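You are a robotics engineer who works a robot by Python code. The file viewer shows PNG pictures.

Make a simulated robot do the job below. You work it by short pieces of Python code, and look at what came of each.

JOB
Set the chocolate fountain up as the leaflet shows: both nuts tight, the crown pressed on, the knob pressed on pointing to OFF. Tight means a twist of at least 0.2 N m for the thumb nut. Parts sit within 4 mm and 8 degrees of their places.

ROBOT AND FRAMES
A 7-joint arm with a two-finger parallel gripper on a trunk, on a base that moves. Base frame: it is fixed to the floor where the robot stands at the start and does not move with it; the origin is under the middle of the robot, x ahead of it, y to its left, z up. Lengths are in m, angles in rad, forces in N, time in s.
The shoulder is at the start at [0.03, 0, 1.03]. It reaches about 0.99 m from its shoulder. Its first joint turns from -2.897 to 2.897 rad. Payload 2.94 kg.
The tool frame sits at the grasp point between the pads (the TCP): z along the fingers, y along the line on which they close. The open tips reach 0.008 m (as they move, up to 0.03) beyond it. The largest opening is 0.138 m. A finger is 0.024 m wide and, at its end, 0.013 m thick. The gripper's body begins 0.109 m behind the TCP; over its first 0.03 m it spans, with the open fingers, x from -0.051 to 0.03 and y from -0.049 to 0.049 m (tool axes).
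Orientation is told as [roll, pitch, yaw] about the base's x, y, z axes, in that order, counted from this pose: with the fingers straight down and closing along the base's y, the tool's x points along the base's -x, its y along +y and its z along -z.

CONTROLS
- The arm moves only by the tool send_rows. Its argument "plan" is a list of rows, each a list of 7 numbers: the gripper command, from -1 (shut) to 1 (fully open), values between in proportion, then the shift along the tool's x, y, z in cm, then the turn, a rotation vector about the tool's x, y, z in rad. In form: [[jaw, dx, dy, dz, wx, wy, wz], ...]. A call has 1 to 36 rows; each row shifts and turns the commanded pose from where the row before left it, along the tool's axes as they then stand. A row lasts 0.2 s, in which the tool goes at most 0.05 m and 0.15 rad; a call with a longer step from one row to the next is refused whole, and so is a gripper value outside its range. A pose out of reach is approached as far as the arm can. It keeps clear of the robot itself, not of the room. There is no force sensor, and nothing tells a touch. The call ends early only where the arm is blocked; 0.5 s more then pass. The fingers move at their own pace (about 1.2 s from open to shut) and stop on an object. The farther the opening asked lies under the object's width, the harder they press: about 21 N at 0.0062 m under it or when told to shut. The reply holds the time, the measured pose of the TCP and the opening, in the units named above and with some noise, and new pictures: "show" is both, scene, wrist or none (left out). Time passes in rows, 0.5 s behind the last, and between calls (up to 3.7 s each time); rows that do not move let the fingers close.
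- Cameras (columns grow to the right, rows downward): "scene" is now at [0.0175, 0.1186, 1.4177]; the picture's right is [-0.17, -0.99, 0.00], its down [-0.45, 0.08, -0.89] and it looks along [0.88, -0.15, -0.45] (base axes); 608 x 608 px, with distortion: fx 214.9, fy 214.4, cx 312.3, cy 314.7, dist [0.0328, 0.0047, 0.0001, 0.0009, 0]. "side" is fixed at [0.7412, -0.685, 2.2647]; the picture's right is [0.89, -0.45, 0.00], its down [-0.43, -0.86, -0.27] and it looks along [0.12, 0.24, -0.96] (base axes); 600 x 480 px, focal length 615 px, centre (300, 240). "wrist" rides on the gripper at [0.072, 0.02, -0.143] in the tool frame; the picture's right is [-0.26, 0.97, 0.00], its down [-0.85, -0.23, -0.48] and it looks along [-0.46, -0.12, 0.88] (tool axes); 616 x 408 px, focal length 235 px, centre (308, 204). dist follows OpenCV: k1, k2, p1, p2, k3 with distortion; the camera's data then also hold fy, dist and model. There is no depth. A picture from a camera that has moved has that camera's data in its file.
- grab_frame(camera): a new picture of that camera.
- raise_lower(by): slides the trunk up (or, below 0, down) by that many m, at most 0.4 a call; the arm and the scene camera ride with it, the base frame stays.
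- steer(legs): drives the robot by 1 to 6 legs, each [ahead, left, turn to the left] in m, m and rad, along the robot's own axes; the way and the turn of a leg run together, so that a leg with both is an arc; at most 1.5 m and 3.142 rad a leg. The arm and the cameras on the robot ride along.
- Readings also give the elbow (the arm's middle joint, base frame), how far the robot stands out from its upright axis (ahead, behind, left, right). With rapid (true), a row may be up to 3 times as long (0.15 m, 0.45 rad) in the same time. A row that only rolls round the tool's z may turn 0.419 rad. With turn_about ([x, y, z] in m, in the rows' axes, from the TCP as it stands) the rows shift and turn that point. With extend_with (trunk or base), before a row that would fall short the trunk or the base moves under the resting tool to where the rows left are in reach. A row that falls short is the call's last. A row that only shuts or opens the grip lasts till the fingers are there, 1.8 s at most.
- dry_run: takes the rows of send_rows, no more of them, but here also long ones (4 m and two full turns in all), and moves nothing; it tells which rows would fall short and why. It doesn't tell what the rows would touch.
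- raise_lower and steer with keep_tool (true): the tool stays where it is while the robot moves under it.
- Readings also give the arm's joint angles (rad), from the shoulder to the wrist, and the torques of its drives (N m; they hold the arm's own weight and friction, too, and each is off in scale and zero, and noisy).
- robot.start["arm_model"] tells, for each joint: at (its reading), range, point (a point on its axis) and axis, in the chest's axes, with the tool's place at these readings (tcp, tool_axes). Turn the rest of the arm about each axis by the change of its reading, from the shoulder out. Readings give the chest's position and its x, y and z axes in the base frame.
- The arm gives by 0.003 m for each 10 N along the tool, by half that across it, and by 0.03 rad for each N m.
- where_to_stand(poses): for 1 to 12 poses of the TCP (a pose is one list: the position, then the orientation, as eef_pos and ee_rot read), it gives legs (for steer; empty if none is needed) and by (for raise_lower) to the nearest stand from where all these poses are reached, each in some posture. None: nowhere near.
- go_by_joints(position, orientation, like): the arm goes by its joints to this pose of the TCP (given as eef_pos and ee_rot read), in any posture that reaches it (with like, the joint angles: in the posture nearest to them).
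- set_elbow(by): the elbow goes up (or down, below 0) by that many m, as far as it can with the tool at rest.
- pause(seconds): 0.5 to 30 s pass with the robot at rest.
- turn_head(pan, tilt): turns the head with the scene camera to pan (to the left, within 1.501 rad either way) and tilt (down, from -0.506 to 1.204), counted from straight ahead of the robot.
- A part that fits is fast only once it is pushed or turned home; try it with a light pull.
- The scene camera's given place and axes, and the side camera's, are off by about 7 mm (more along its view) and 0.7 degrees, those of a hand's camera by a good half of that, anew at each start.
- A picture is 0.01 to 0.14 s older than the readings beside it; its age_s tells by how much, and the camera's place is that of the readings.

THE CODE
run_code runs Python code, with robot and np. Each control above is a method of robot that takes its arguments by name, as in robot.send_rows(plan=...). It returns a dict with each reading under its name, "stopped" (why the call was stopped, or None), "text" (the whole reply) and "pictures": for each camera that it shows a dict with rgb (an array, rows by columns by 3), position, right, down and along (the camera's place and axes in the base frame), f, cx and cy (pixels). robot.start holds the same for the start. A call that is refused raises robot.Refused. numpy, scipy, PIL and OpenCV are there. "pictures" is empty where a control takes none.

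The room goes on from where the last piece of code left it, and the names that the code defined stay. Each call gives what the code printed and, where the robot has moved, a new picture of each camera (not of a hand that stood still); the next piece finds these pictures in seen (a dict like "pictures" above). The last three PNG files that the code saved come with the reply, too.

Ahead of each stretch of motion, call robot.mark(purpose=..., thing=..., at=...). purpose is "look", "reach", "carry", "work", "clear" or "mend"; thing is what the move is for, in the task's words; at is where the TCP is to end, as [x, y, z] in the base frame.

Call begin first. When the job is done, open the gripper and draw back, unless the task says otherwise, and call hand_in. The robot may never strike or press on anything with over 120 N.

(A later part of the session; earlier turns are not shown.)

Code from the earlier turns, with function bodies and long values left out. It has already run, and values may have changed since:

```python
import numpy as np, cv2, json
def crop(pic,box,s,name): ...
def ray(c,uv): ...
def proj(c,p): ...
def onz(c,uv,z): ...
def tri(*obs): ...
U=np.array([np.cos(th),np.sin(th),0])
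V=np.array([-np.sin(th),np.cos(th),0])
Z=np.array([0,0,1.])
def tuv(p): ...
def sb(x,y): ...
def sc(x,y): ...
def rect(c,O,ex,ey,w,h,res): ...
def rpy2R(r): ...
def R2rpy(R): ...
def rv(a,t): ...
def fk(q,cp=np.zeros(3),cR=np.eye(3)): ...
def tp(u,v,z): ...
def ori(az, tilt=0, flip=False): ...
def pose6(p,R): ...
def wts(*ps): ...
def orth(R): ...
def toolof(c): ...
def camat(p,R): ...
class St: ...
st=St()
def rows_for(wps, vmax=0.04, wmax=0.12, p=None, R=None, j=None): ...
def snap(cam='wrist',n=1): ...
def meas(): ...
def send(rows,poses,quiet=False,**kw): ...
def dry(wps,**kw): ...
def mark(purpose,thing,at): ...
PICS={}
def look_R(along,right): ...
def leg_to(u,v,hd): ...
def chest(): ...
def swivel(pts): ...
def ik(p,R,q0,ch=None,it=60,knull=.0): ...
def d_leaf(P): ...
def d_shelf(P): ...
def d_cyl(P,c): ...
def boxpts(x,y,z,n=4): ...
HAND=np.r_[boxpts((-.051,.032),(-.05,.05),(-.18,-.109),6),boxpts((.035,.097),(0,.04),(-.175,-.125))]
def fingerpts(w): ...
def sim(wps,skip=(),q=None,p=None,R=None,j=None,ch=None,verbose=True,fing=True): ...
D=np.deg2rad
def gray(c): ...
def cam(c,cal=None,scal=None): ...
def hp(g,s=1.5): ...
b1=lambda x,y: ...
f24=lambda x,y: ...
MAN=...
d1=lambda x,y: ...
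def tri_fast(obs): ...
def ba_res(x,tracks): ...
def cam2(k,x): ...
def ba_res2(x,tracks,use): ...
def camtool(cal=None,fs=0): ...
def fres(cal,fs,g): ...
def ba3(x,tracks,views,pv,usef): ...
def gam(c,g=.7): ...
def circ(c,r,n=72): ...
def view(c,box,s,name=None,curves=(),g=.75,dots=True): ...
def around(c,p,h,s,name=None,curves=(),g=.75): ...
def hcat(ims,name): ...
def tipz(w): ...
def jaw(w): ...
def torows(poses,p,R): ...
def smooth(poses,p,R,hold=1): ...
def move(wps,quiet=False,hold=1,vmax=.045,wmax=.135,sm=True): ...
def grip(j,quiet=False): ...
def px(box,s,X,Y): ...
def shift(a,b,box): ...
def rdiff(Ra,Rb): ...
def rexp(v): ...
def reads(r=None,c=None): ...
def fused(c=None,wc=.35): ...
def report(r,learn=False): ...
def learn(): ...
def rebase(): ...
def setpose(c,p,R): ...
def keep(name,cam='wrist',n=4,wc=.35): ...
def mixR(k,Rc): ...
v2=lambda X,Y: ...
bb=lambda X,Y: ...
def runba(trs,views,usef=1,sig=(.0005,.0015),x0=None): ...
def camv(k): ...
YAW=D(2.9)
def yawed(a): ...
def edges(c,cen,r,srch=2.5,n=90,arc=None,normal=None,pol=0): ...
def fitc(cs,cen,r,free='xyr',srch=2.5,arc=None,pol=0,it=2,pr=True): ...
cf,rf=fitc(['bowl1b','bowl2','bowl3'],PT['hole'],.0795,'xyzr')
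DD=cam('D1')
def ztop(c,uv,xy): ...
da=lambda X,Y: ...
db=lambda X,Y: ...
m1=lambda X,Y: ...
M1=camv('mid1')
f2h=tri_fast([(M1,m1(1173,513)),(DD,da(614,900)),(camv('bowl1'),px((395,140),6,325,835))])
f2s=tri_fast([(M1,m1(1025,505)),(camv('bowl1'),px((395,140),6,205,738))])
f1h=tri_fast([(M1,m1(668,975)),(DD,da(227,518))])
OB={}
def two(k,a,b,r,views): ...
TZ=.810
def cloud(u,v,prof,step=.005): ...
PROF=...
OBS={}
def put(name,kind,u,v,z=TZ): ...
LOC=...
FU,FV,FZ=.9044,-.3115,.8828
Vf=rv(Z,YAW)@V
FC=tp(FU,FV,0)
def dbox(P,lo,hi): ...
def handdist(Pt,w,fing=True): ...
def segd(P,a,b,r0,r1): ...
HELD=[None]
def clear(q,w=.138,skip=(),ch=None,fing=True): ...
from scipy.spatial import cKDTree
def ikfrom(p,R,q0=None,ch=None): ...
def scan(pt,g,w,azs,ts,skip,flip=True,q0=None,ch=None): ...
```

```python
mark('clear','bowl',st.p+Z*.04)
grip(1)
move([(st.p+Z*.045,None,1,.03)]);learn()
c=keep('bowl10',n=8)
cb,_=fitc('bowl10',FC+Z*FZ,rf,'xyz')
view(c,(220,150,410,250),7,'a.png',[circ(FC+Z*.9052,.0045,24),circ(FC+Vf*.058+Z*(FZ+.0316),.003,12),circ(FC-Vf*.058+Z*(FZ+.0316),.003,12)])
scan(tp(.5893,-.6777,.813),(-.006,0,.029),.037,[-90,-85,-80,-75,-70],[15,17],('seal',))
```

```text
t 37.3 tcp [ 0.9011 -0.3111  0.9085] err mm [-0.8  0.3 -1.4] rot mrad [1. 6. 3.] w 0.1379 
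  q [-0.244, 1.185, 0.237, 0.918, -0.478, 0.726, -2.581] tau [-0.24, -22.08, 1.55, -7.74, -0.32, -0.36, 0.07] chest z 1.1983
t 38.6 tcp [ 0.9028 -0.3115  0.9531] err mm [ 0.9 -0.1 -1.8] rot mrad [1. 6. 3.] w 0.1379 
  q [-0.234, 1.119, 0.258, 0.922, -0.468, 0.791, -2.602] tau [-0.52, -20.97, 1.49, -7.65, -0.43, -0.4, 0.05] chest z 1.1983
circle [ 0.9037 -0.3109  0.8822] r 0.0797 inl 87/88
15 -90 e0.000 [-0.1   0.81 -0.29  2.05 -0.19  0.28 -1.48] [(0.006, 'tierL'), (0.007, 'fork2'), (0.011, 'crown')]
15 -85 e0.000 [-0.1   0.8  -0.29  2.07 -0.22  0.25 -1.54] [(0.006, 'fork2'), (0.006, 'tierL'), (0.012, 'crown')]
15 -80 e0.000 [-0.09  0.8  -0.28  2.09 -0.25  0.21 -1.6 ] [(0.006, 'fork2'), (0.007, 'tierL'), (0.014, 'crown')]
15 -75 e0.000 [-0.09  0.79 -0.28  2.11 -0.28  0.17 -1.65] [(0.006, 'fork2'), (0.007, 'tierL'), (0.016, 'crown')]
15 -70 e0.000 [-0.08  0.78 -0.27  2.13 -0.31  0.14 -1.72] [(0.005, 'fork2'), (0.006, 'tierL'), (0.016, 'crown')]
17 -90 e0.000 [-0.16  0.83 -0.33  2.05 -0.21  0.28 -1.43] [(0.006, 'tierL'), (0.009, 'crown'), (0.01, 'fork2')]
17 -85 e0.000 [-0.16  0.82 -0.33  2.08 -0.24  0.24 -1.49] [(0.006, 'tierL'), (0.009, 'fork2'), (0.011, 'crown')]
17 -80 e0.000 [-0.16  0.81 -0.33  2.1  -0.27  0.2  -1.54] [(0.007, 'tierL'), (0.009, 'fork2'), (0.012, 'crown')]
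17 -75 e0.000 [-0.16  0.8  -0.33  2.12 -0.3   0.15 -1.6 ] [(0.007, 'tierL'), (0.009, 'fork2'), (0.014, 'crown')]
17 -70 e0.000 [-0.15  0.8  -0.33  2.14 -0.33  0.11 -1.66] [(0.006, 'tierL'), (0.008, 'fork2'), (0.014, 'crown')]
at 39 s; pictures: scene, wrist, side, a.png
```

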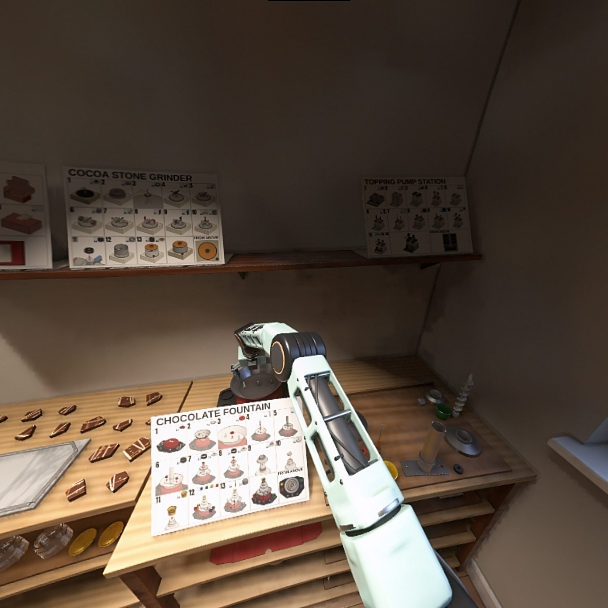

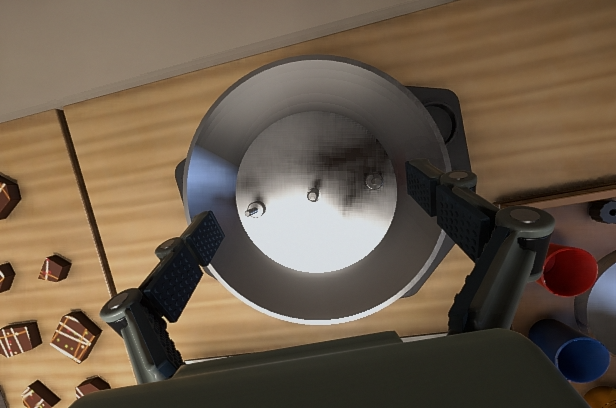

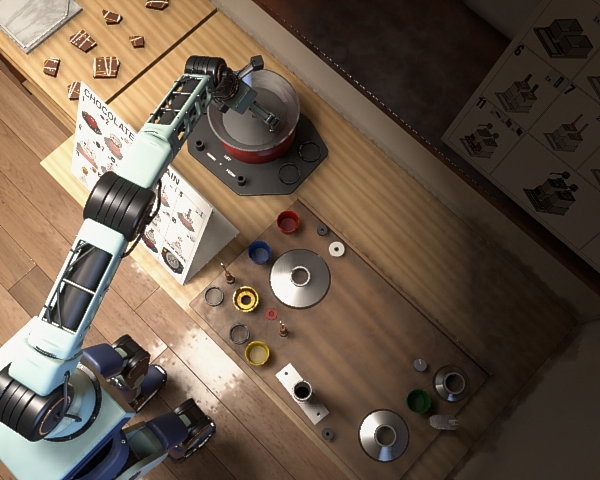

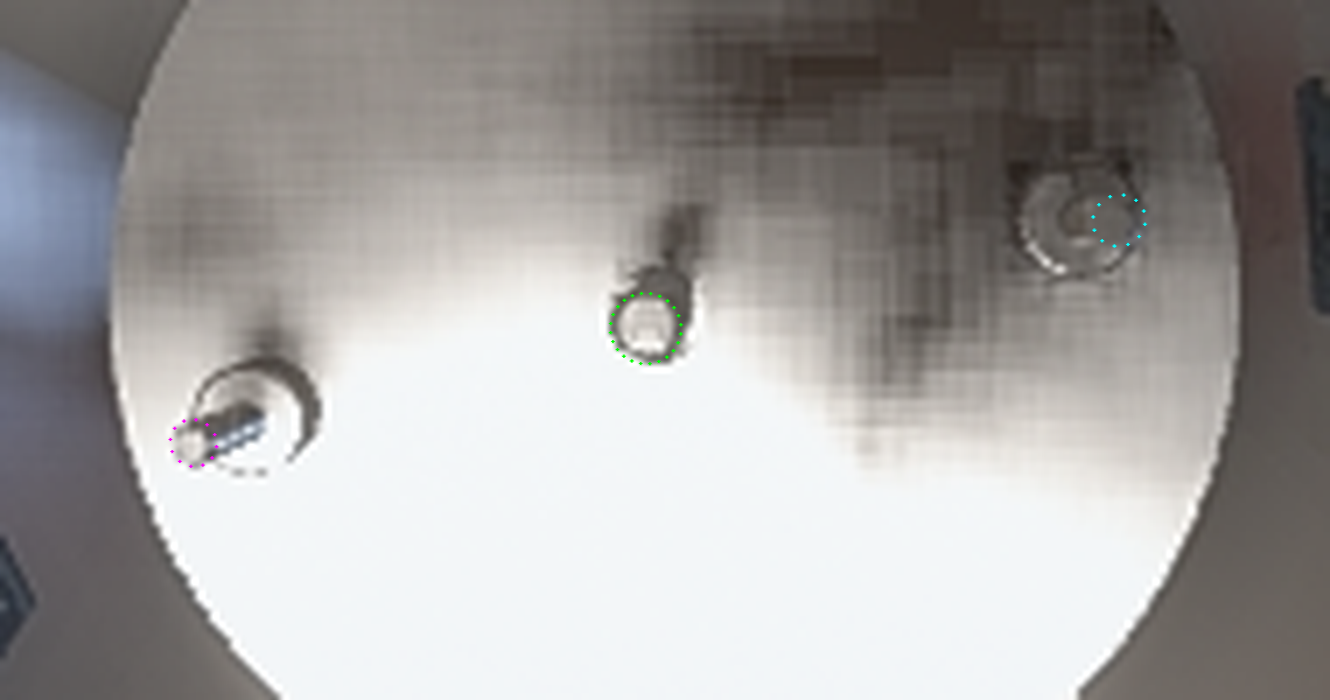

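```python
learn()
Rs=ori(D(-80),D(17.5),True);gs=np.array([-.006,0,.029]);ps=tp(.5893,-.6777,.813)-Rs@gs
j=jaw(.038)
wps=[(tp(.87,-.37,1.0),ori(D(-5),D(21),True),j),(tp(.66,-.63,1.035),ori(D(-68),D(18),True),j),(np.r_[ps[:2],1.0],Rs,j),(ps+Z*.05,Rs,j,.035)]
sim(wps,skip=('seal',))
mark('reach','seal ring',ps)
move(wps);learn()
c=keep('seal1',n=8);view(c,(170,90,470,330),4.5,'a.png',[circ(tp(.5893,-.6777,.8165),.014,36)])
```

```text
n 31 ikerr 0.0000 q [-0.13  0.67 -0.3   2.13 -0.38  0.31 -1.47] limit margin 0.43 clear [((0.022, 0), 'studR'), ((0.026, 26), 'fork2'), ((0.029, 30), 'crown'), ((0.036, 30), 'fork1'), ((0.039, 0), 'studL'), ((0.041, 3), 'bowl')]
t 43.2 tcp [ 0.5882 -0.674   0.8924] err mm [-0.6  0.7 -0.1] rot mrad [ 1. -2. -1.] w 0.037 
  q [-0.126, 0.668, -0.288, 2.133, -0.403, 0.302, -1.452] tau [0.15, -12.93, -2.0, -3.49, -0.31, 0.31, 0.05] chest z 1.1989
at 43 s; pictures: scene, wrist, side, a.png
```

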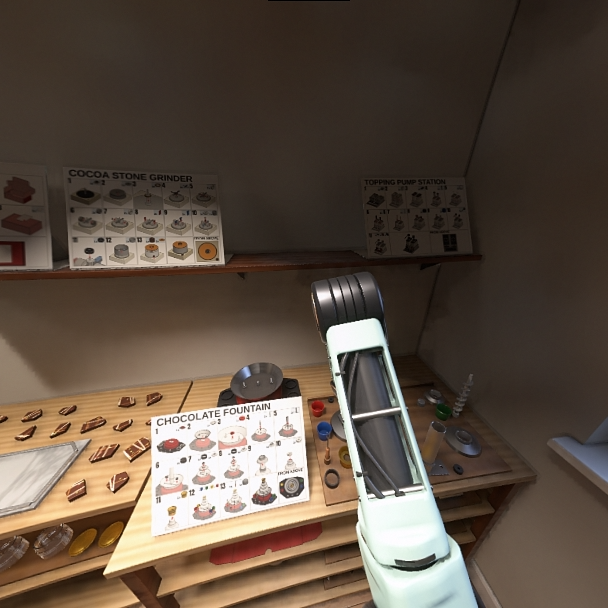

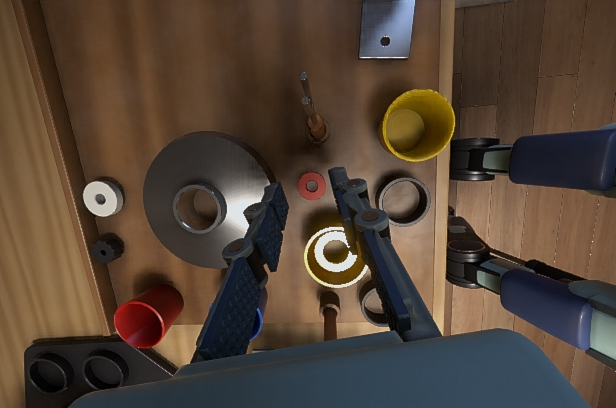

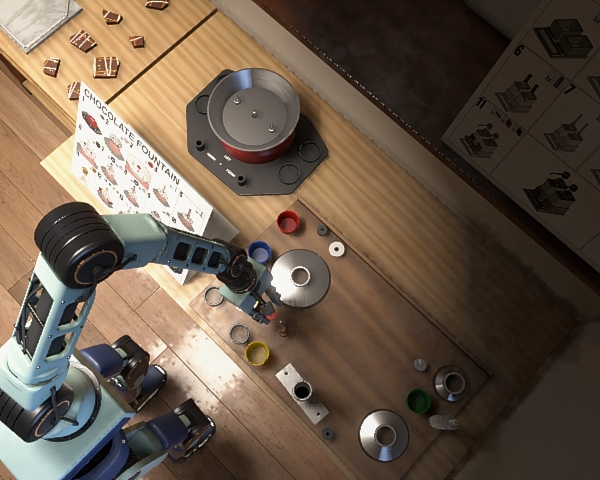

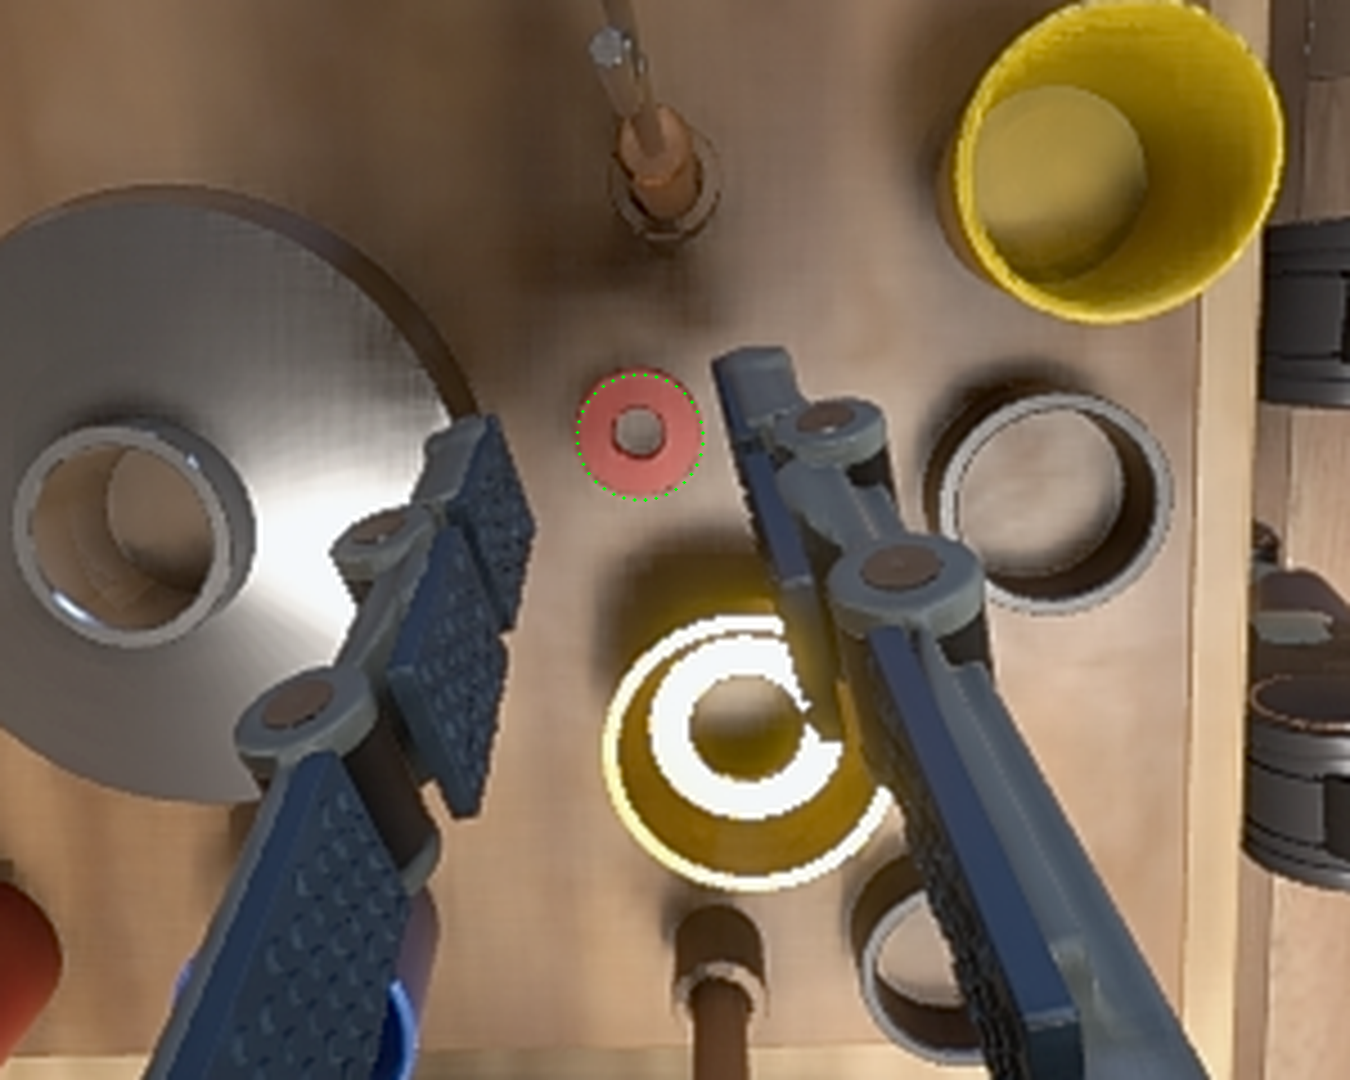

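```python
s1=lambda X,Y:px((170,90),4.5,X,Y);ct=camtool()
for uv,xx,yy in[(s1(495,413),.0115,-.0185),(s1(537,522),-.0115,-.0185),(s1(712,360),.0115,.0185)]:
    o,d=ray(ct,uv);print((o+d*(xx-o[0])/d[0])*1e3,(o+d*(yy-o[1])/d[1])*1e3)
print(tipz(.037))
S1=cam('seal1')
cs_,rs_=fitc([S1,camv('bowl1b'),DD],tp(.5893,-.6777,.8165),.014,'xyzr')
c1,r1=fitc([S1],cs_,rs_,'xy');fitc([S1],cs_,.0055,'xyr',srch=1.5)
OB['ring2']=fitc([S1,DD,cam('bowl2')],tri_fast([(S1,s1(1057,502)),(DD,da(313,936))]),.0235,'xyzr',srch=1.2);fitc([S1],OB['ring2'][0],.0205,'xyr',srch=1)
OB['crown']=fitc([S1,DD],tri_fast([(S1,s1(755,752)),(DD,da(356,693))]),.029,'xyzr',srch=1.5)
OB['tierL']=fitc([S1,M1,DD],OB['tierL'][0],.0235,'xyzr',srch=1.5);fitc([S1],OB['tierL'][0],.0205,'xyr',srch=1)
OB['yellow']=fitc([S1,M1,DD],OB['yellow'][0],.026,'xyzr',srch=1.5)
OB['white']=fitc([S1,M1,DD,camv('bowl1b'),camv('d1')],OB['white'][0],.0188,'xyzr',srch=1.5)
print(tuv(tri_fast([(S1,(385,41)),(M1,MAN['fhole']['mid1']),(DD,MAN['fhole']['D0'])])))
print('tine',tuv(ztop(S1,(305,88),f2h)))
```

```text
[ 11.5    -18.9513  28.4581] [ 12.2214 -18.5     26.5163]
[-11.5    -18.5428  29.4901] [-11.4056 -18.5     29.3029]
[11.5    19.5234 27.4738] [-52.815   18.5    199.5903]
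0.029911287252647172
circle [ 0.5891 -0.6787  0.8186] r 0.0140 inl 220/267
circle [ 0.5893 -0.6786  0.8186] r 0.0140 inl 83/90
circle [ 0.5888 -0.6787  0.8186] r 0.0057 inl 79/90
circle [ 0.5045 -0.6597  0.8314] r 0.0232 inl 119/185
circle [ 0.5048 -0.6599  0.8314] r 0.0202 inl 71/76
circle [ 0.5693 -0.6175  0.8482] r 0.0282 inl 87/152
circle [ 0.6984 -0.6669  0.8413] r 0.0237 inl 167/198
circle [ 0.6985 -0.6671  0.8413] r 0.0205 inl 71/75
circle [ 0.4995 -0.7251  0.8521] r 0.0259 inl 158/238
circle [ 0.8107 -0.6814  0.8261] r 0.0188 inl 385/449
[ 0.5159 -0.8006  0.8167]
tine [ 0.5786 -0.7294  0.9644]
at 43 s; pictures: none, as the robot has not moved
```

```python
gs=np.array([-.005,0,.030]);ps=np.r_[c1[:2],.8133]-Rs@gs
sim([(ps,Rs,None)],skip=('seal',))
move([(ps+Z*.012,Rs,None,.022),(ps,Rs,None,.008)])
grip(-1)
c=keep('seal2',n=6,wc=.1);ce,_=fitc(c,c1,.014,'xyr',arc=[(-140,-20),(40,160)])
around(c,c1,50,9,'a.png',[circ(ce,.014,36)])
```

```text
n 3 ikerr 0.0000 q [-0.14  0.81 -0.31  2.1  -0.4   0.2  -1.41] limit margin 0.44 clear [((0.007, 2), 'tierL'), ((0.011, 2), 'fork2'), ((0.012, 2), 'crown'), ((0.02, 2), 'ring2'), ((0.021, 2), 'fork1'), ((0.021, 2), 'table')]
t 44.7 tcp [ 0.5887 -0.6737  0.8459] err mm [0.2 0.7 2.4] rot mrad [ 0. -8. -1.] w 0.037 
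  q [-0.147, 0.801, -0.309, 2.105, -0.408, 0.197, -1.401] tau [-0.24, -11.45, -2.13, -2.15, -0.25, 0.2, 0.05] chest z 1.199
t 45.5 tcp [ 0.588  -0.6747  0.8435] err mm [-0.6 -0.3  0. ] rot mrad [ 1.  1. -0.] w 0.0282 
  q [-0.14, 0.806, -0.302, 2.1, -0.408, 0.204, -1.405] tau [0.27, -13.83, -2.21, -3.34, -0.27, 0.21, 0.01] chest z 1.1989
circle [ 0.5886 -0.6796  0.8186] r 0.0142 inl 45/59
box (np.int64(257), np.int64(145)) s 9
at 46 s; pictures: scene, wrist, side, a.png
```

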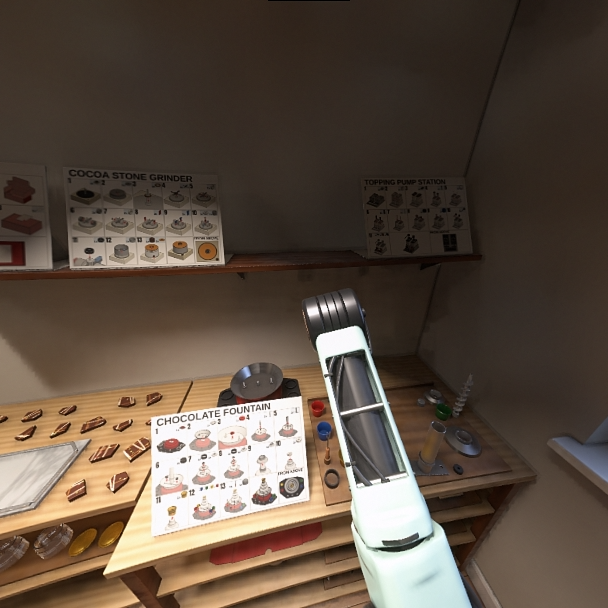

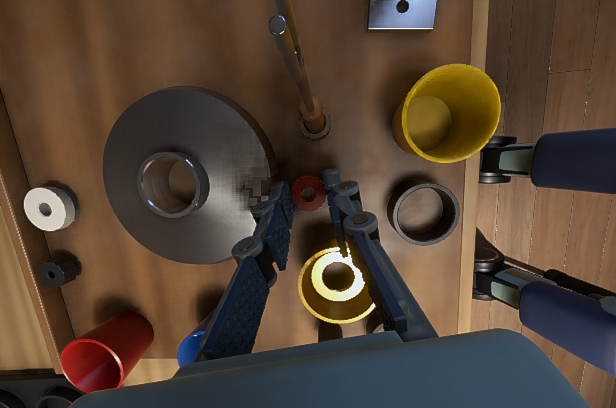

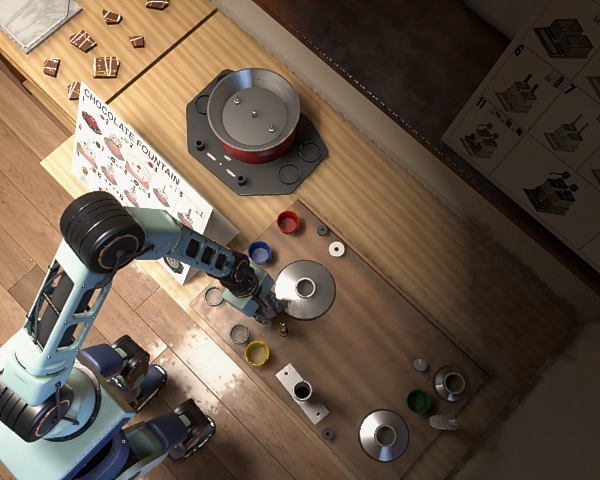

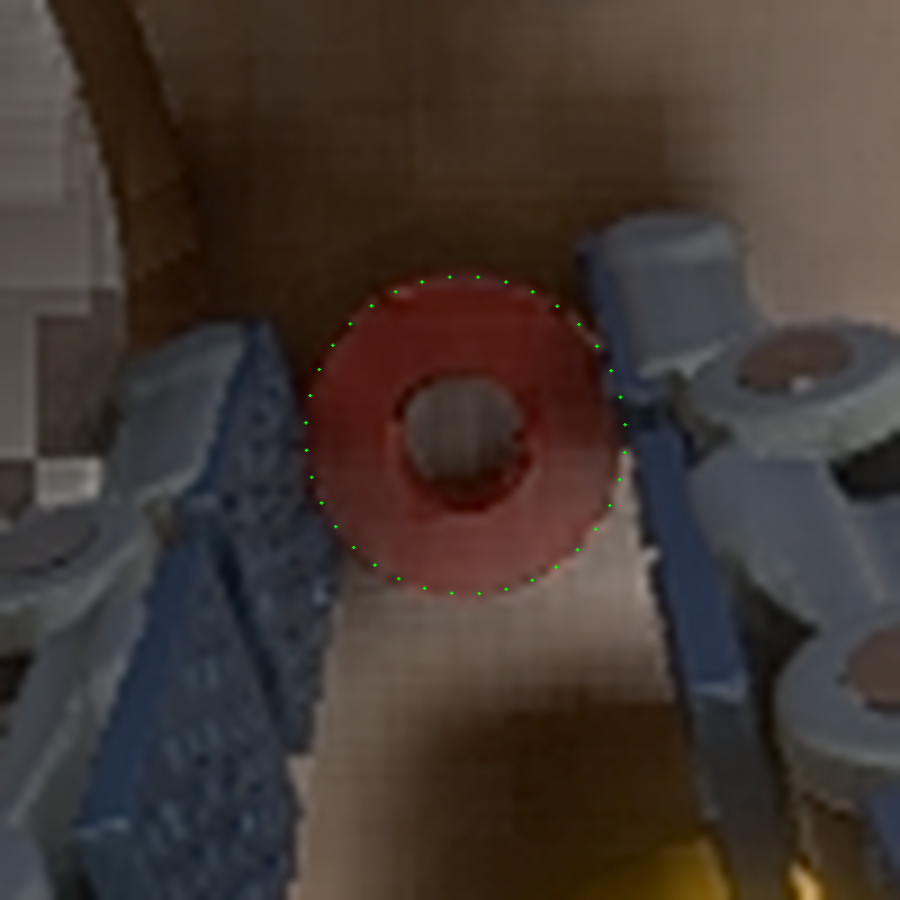

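```python
r=robot.pause(seconds=.5);st.last=r
PICS['D2']=snap('side',8);c=keep('seal3',n=6,wc=.1)
hcat([view('D1',(250,230,360,340),6),view('D2',(250,230,360,340),6)],'a.png')
view(c,(80,60,360,290),5,'b.png',[circ(OB['tierL'][0],.0237,36),circ(np.r_[OB['tierL'][0][:2],.812],.0725,72)])
fitc([S1],np.r_[OB['tierL'][0][:2],.8105],.0725,'r',srch=3,arc=[(180,270)])
```

```text
circle [ 0.6984 -0.6669  0.8105] r 0.0749 inl 18/21
at 46 s; pictures: scene, wrist, side, a.png, b.png
```

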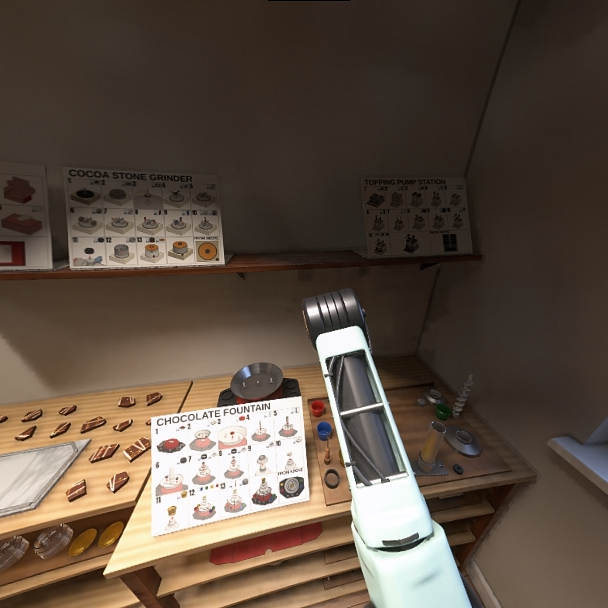

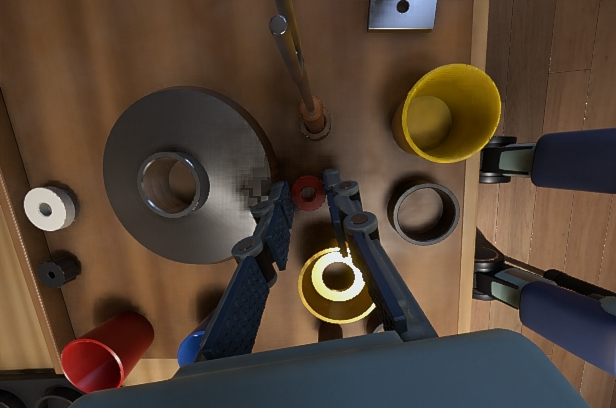

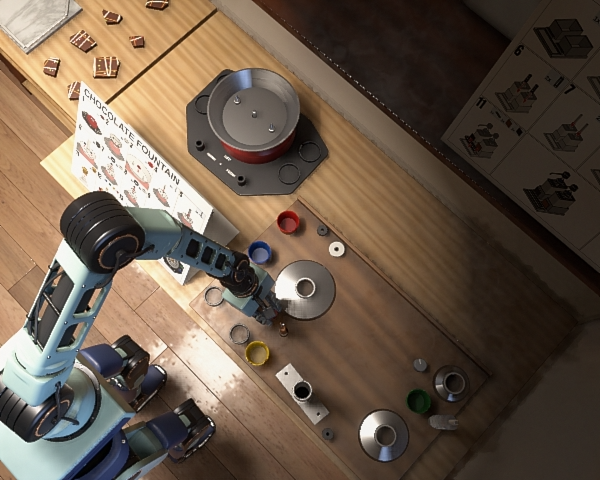

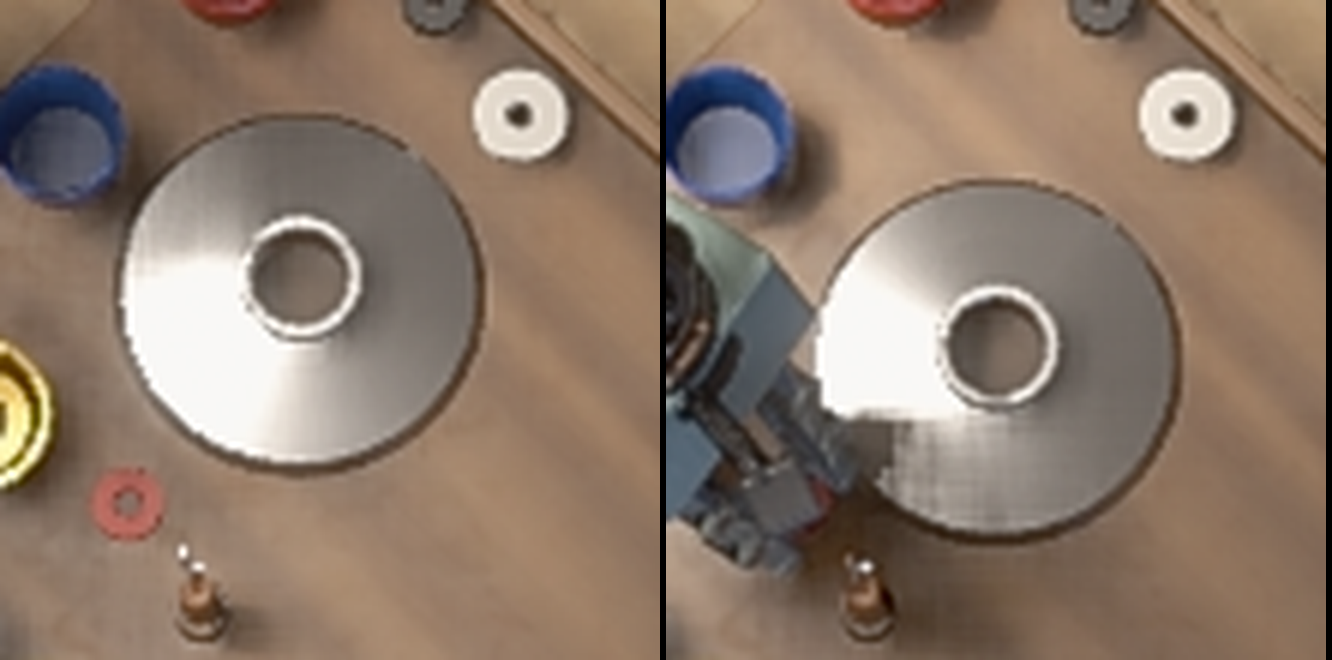

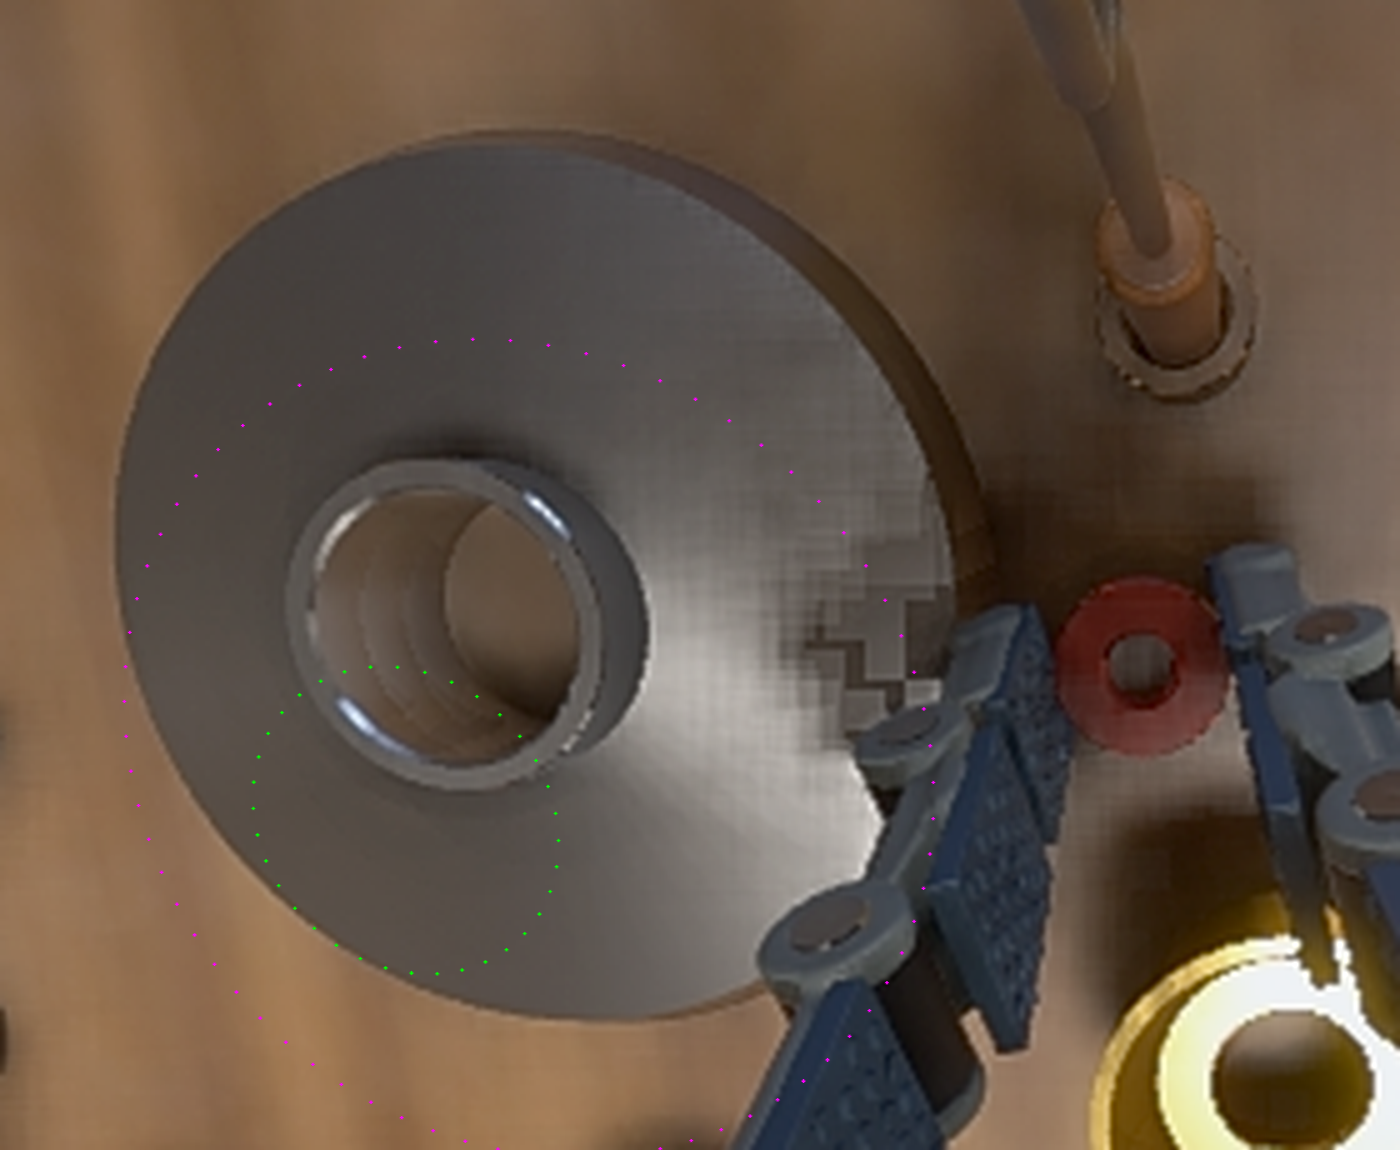

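```python
PROF['tierL']=[(.077,0),(.075,.007),(.024,.022),(.0237,.032)];PROF['tierM']=[(.062,0),(.06,.007),(.024,.022),(.0237,.032)];PROF['tierS']=[(.047,0),(.045,.007),(.024,.022),(.0237,.032)]
p_=tri_fast([(cam('seal3'),px((80,60),5,446,625)),(cam('D2'),px((250,230),6,998-666,346))]);print(tuv(p_))
OB['tierL']=fitc([cam('seal3'),cam('D2')],p_,.0237,'xyz',srch=1.5);put('tierL','tierL',*tuv(OB['tierL'][0])[:2])
pt,Rt=PICS['seal3']['tool'];ce,_=fitc('seal3',ce,.0142,'xy',arc=[(-140,-20),(40,160)]);g=Rt.T@(ce-pt);print(g)
del OBS['seal']
SH=tp(.9044,-.3113,.9052)
Rp=ori(0,D(17.5),True);pp=SH+Z*.012-Rp@g
wps=[(st.p+Z*.02,None,-1,.015),(np.r_[st.p[:2],1.02],None,-1),(tp(.68,-.60,1.035),ori(D(-62),D(17.5),True),-1),(tp(.87,-.35,1.0),ori(D(-5),D(17.5),True),-1),(pp+Z*.02,Rp,-1,.03),(pp,Rp,-1,.012)]
sim(wps,j=jaw(.028))
mark('carry','seal ring',pp-Z*.026)
move(wps);learn()
c=keep('seal4',n=8);pt,Rt=c['tool'];ce,_=fitc(c,pt+Rt@g,.0142,'xy',arc=[(-60,60),(120,240)]);print(Rt.T@(ce-pt))
around(c,ce,30,15,'a.png',[circ(ce,.0055,24),circ(SH,.0038,24)])
```

```text
[ 0.6877 -0.6954  0.8391]
circle [ 0.6871 -0.6952  0.8407] r 0.0237 inl 101/123
circle [ 0.5887 -0.6796  0.8186] r 0.0142 inl 44/58
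[-0.0027  0.0004  0.0252]
n 37 ikerr 0.0000 q [-0.24  1.2   0.28  0.77 -0.45  0.93 -2.6 ] limit margin 0.39 clear [((0.014, 0), 'crown'), ((0.015, 0), 'tierL'), ((0.02, 0), 'fork2'), ((0.024, 0), 'fork1'), ((0.03, 36), 'bowl'), ((0.034, 0), 'table')]
t 51.2 tcp [ 0.8985 -0.3106  0.9415] err mm [-0.9  0.3 -0.5] rot mrad [-0.  2. -4.] w 0.0282 
  q [-0.246, 1.201, 0.271, 0.775, -0.438, 0.923, -2.599] tau [0.03, -22.48, 1.65, -7.49, -0.39, -0.35, 0.08] chest z 1.1989
circle [ 0.9039 -0.3107  0.9168] r 0.0142 inl 38/56
[-0.0025 -0.      0.0252]
box (np.int64(278), np.int64(163)) s 15
at 51 s; pictures: scene, wrist, side, a.png
```

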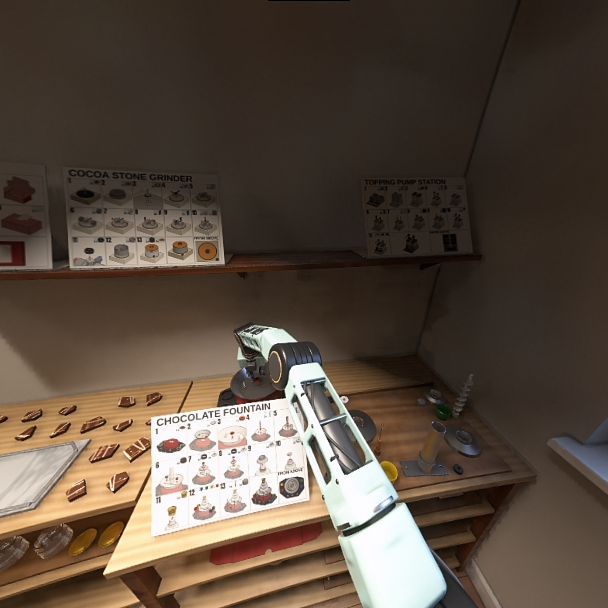

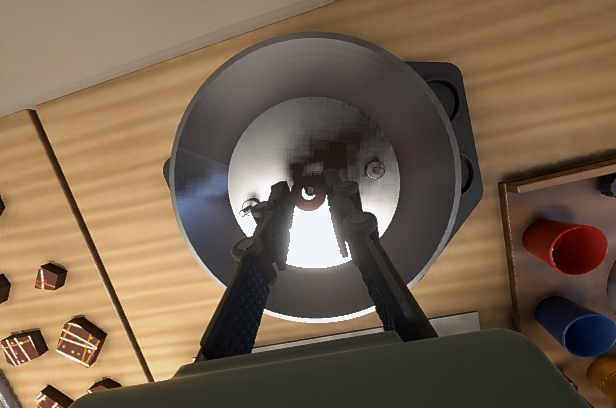

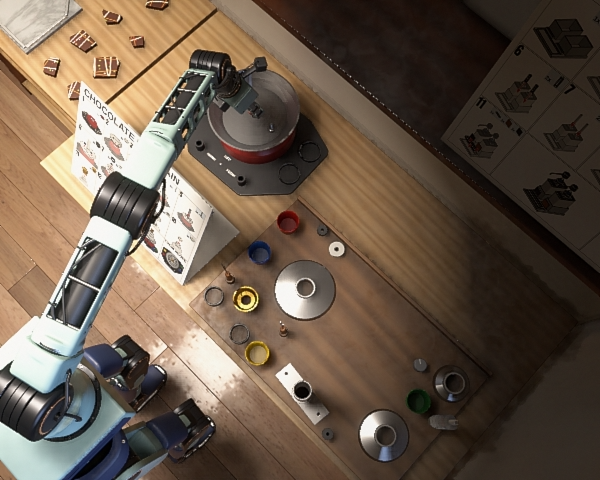

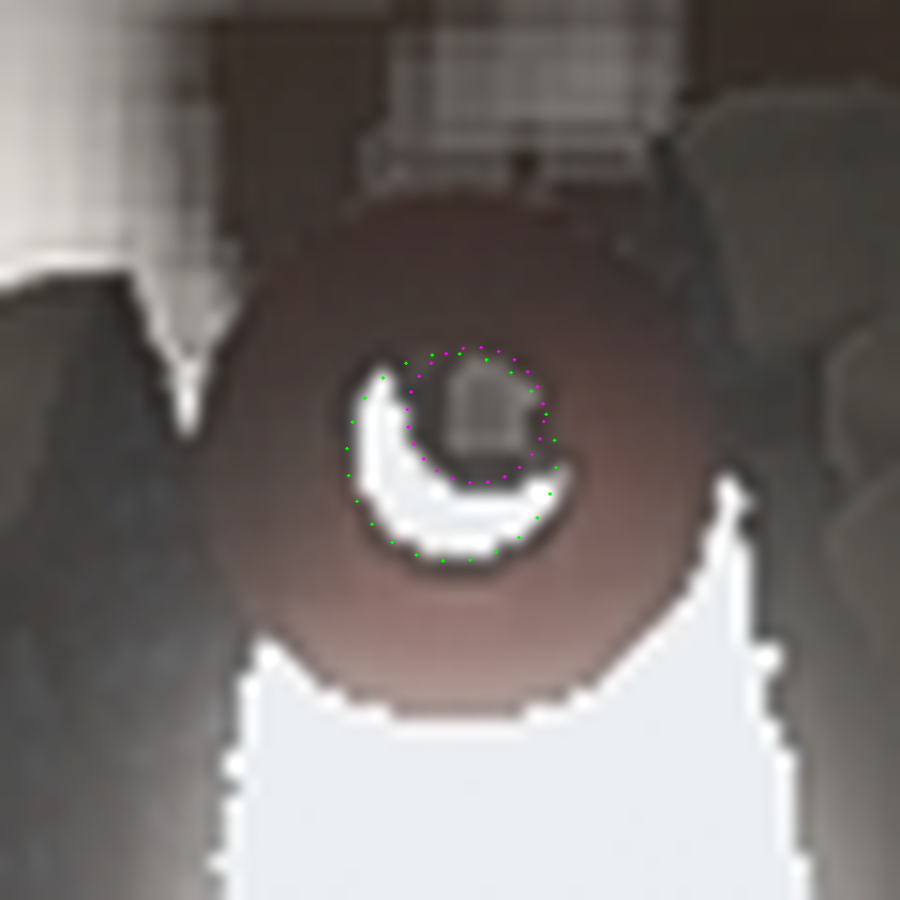

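```python
sh=onz(cam('seal4'),px((278,163),15,488,405),.9052);d=sh-ce;d[2]=0;print(tuv(d))
p0=st.p+d
move([(p0-Z*.002,None,-1,.003),(p0-Z*.012,None,-1,.005),(p0-Z*.0255,None,-1,.007)])
c=keep('seal5',n=8);pt,Rt=c['tool'];ce,_=fitc(c,pt+Rt@g,.0142,'xy',arc=[(-60,60),(120,240)]);print(Rt.T@(ce-pt))
around(c,ce,30,15,'a.png',[circ(ce,.0055,24),circ(SH,.0038,24)])
```

```text
[ 0.0009 -0.0014  0.    ]
t 52.9 tcp [ 0.9    -0.312   0.9149] err mm [-0.2  0.3 -1.5] rot mrad [ 2.  1. -3.] w 0.0282 
  q [-0.246, 1.241, 0.265, 0.77, -0.443, 0.888, -2.595] tau [0.05, -21.85, 1.12, -7.18, -0.55, -0.19, 0.1] chest z 1.1989
circle [ 0.9052 -0.3122  0.8906] r 0.0142 inl 41/59
[-0.0026  0.0001  0.0252]
box (np.int64(278), np.int64(163)) s 15
at 53 s; pictures: scene, wrist, side, a.png
```

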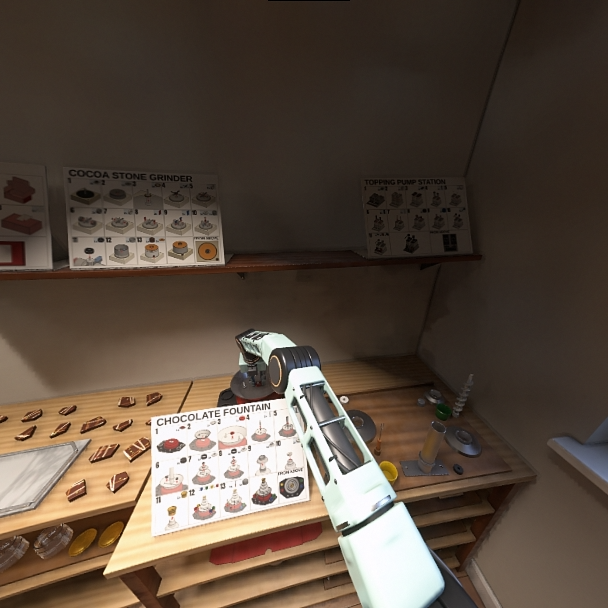

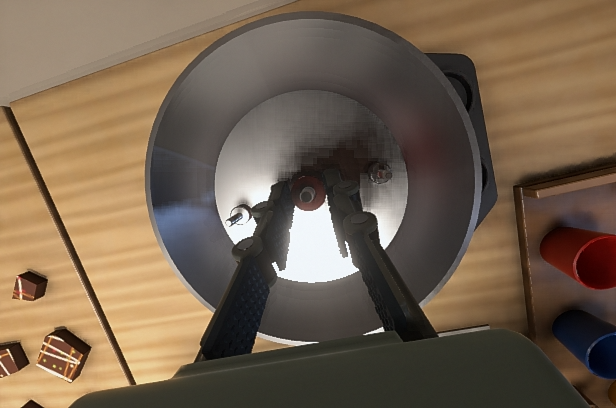

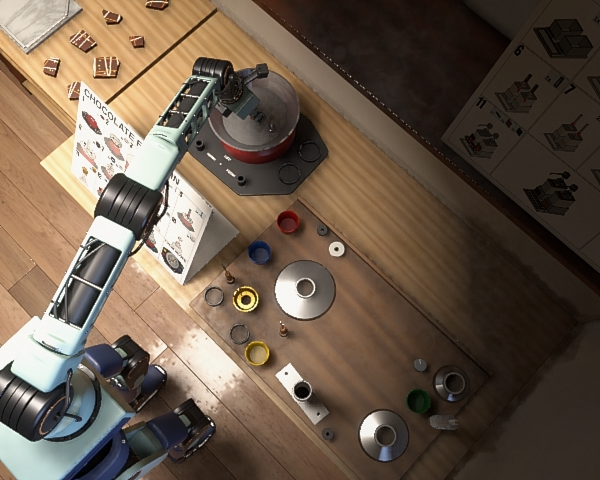

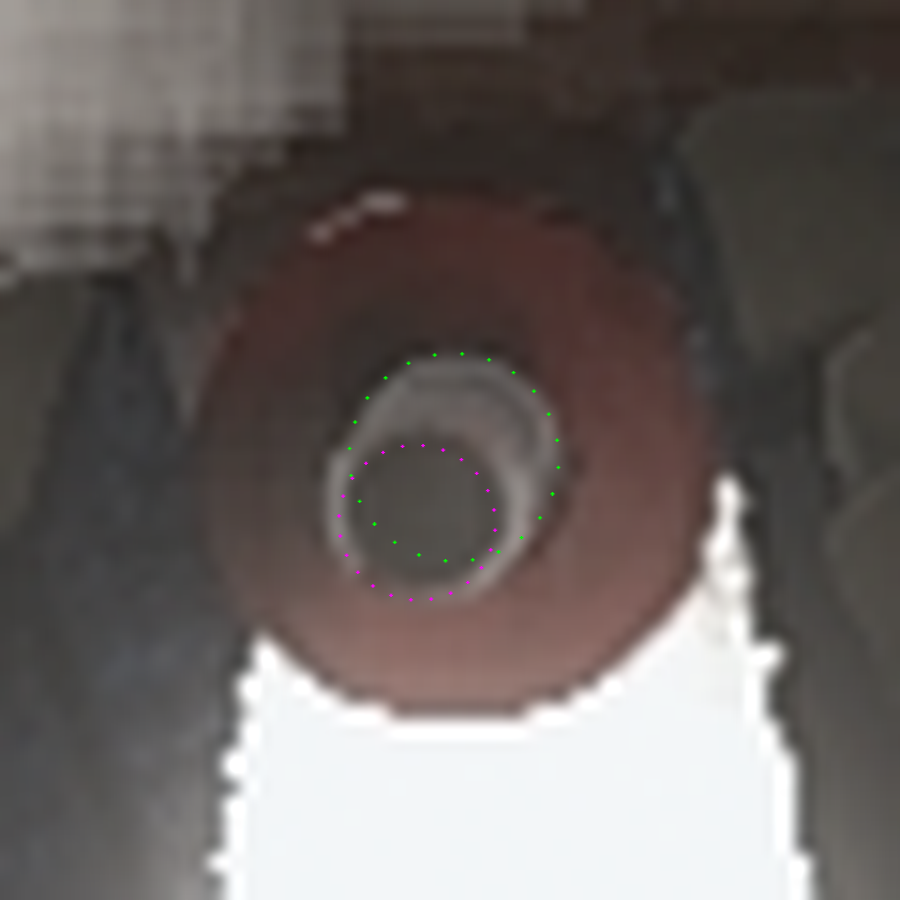

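```python
def ori2(az,t,roll=0): return ori(D(az),D(t))@rv(Z,D(roll))
mark('clear','seal ring',st.p+Z*.06)
j=jaw(.045);grip(j)
c=keep('seal6');fitc(c,ce,.0142,'xyz',arc=[(-60,60),(120,240)])
Ra=ori2(-45,25);pa=tp(.675,-1.117,1.03)-Ra[:,2]*.075
wps=[(st.p+Z*.07,None,j,.035),(tp(.86,-.45,1.07),ori2(0,20,-140),j),(tp(.76,-.75,1.12),ori2(-22,23,-70),j),(tp(.68,-1.0,1.12),ori2(-40,25,-12),j),(pa,Ra,j,.03)]
sim(wps)
mark('reach','auger',tp(.675,-1.117,1.02))
move(wps);learn()
c=keep('aug1',n=8);view(c,(200,0,420,300),4,'a.png',[np.array([tp(.675,-1.117,z) for z in np.arange(.81,1.04,.01)])],g=.6)
```

```text
t 53.5 tcp [ 0.9    -0.3122  0.9148] err mm [-0.1  0.1 -1.6] rot mrad [ 1.  1. -3.] w 0.0454 
  q [-0.246, 1.241, 0.265, 0.77, -0.443, 0.888, -2.595] tau [-0.31, -22.51, 1.71, -7.31, -0.39, -0.24, 0.09] chest z 1.1989
circle [ 0.9044 -0.3111  0.8856] r 0.0142 inl 43/57
n 52 ikerr 0.0000 q [ 0.61  0.8  -0.49  1.18  0.53  0.83 -0.38] limit margin 0.38 clear [((0.02, 0), 'studR'), ((0.021, 0), 'studL'), ((0.037, 0), 'bowl'), ((0.052, 51), 'auger')]
t 61.4 tcp [ 0.6526 -1.0943  1.1   ] err mm [0.  0.3 2. ] rot mrad [-0.  3.  0.] w 0.0454 
  q [0.604, 0.803, -0.489, 1.18, 0.527, 0.831, -0.375] tau [-0.39, -18.85, -3.08, -7.37, -0.01, -0.58, 0.02] chest z 1.2004
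at 61 s; pictures: scene, wrist, side, a.png
```

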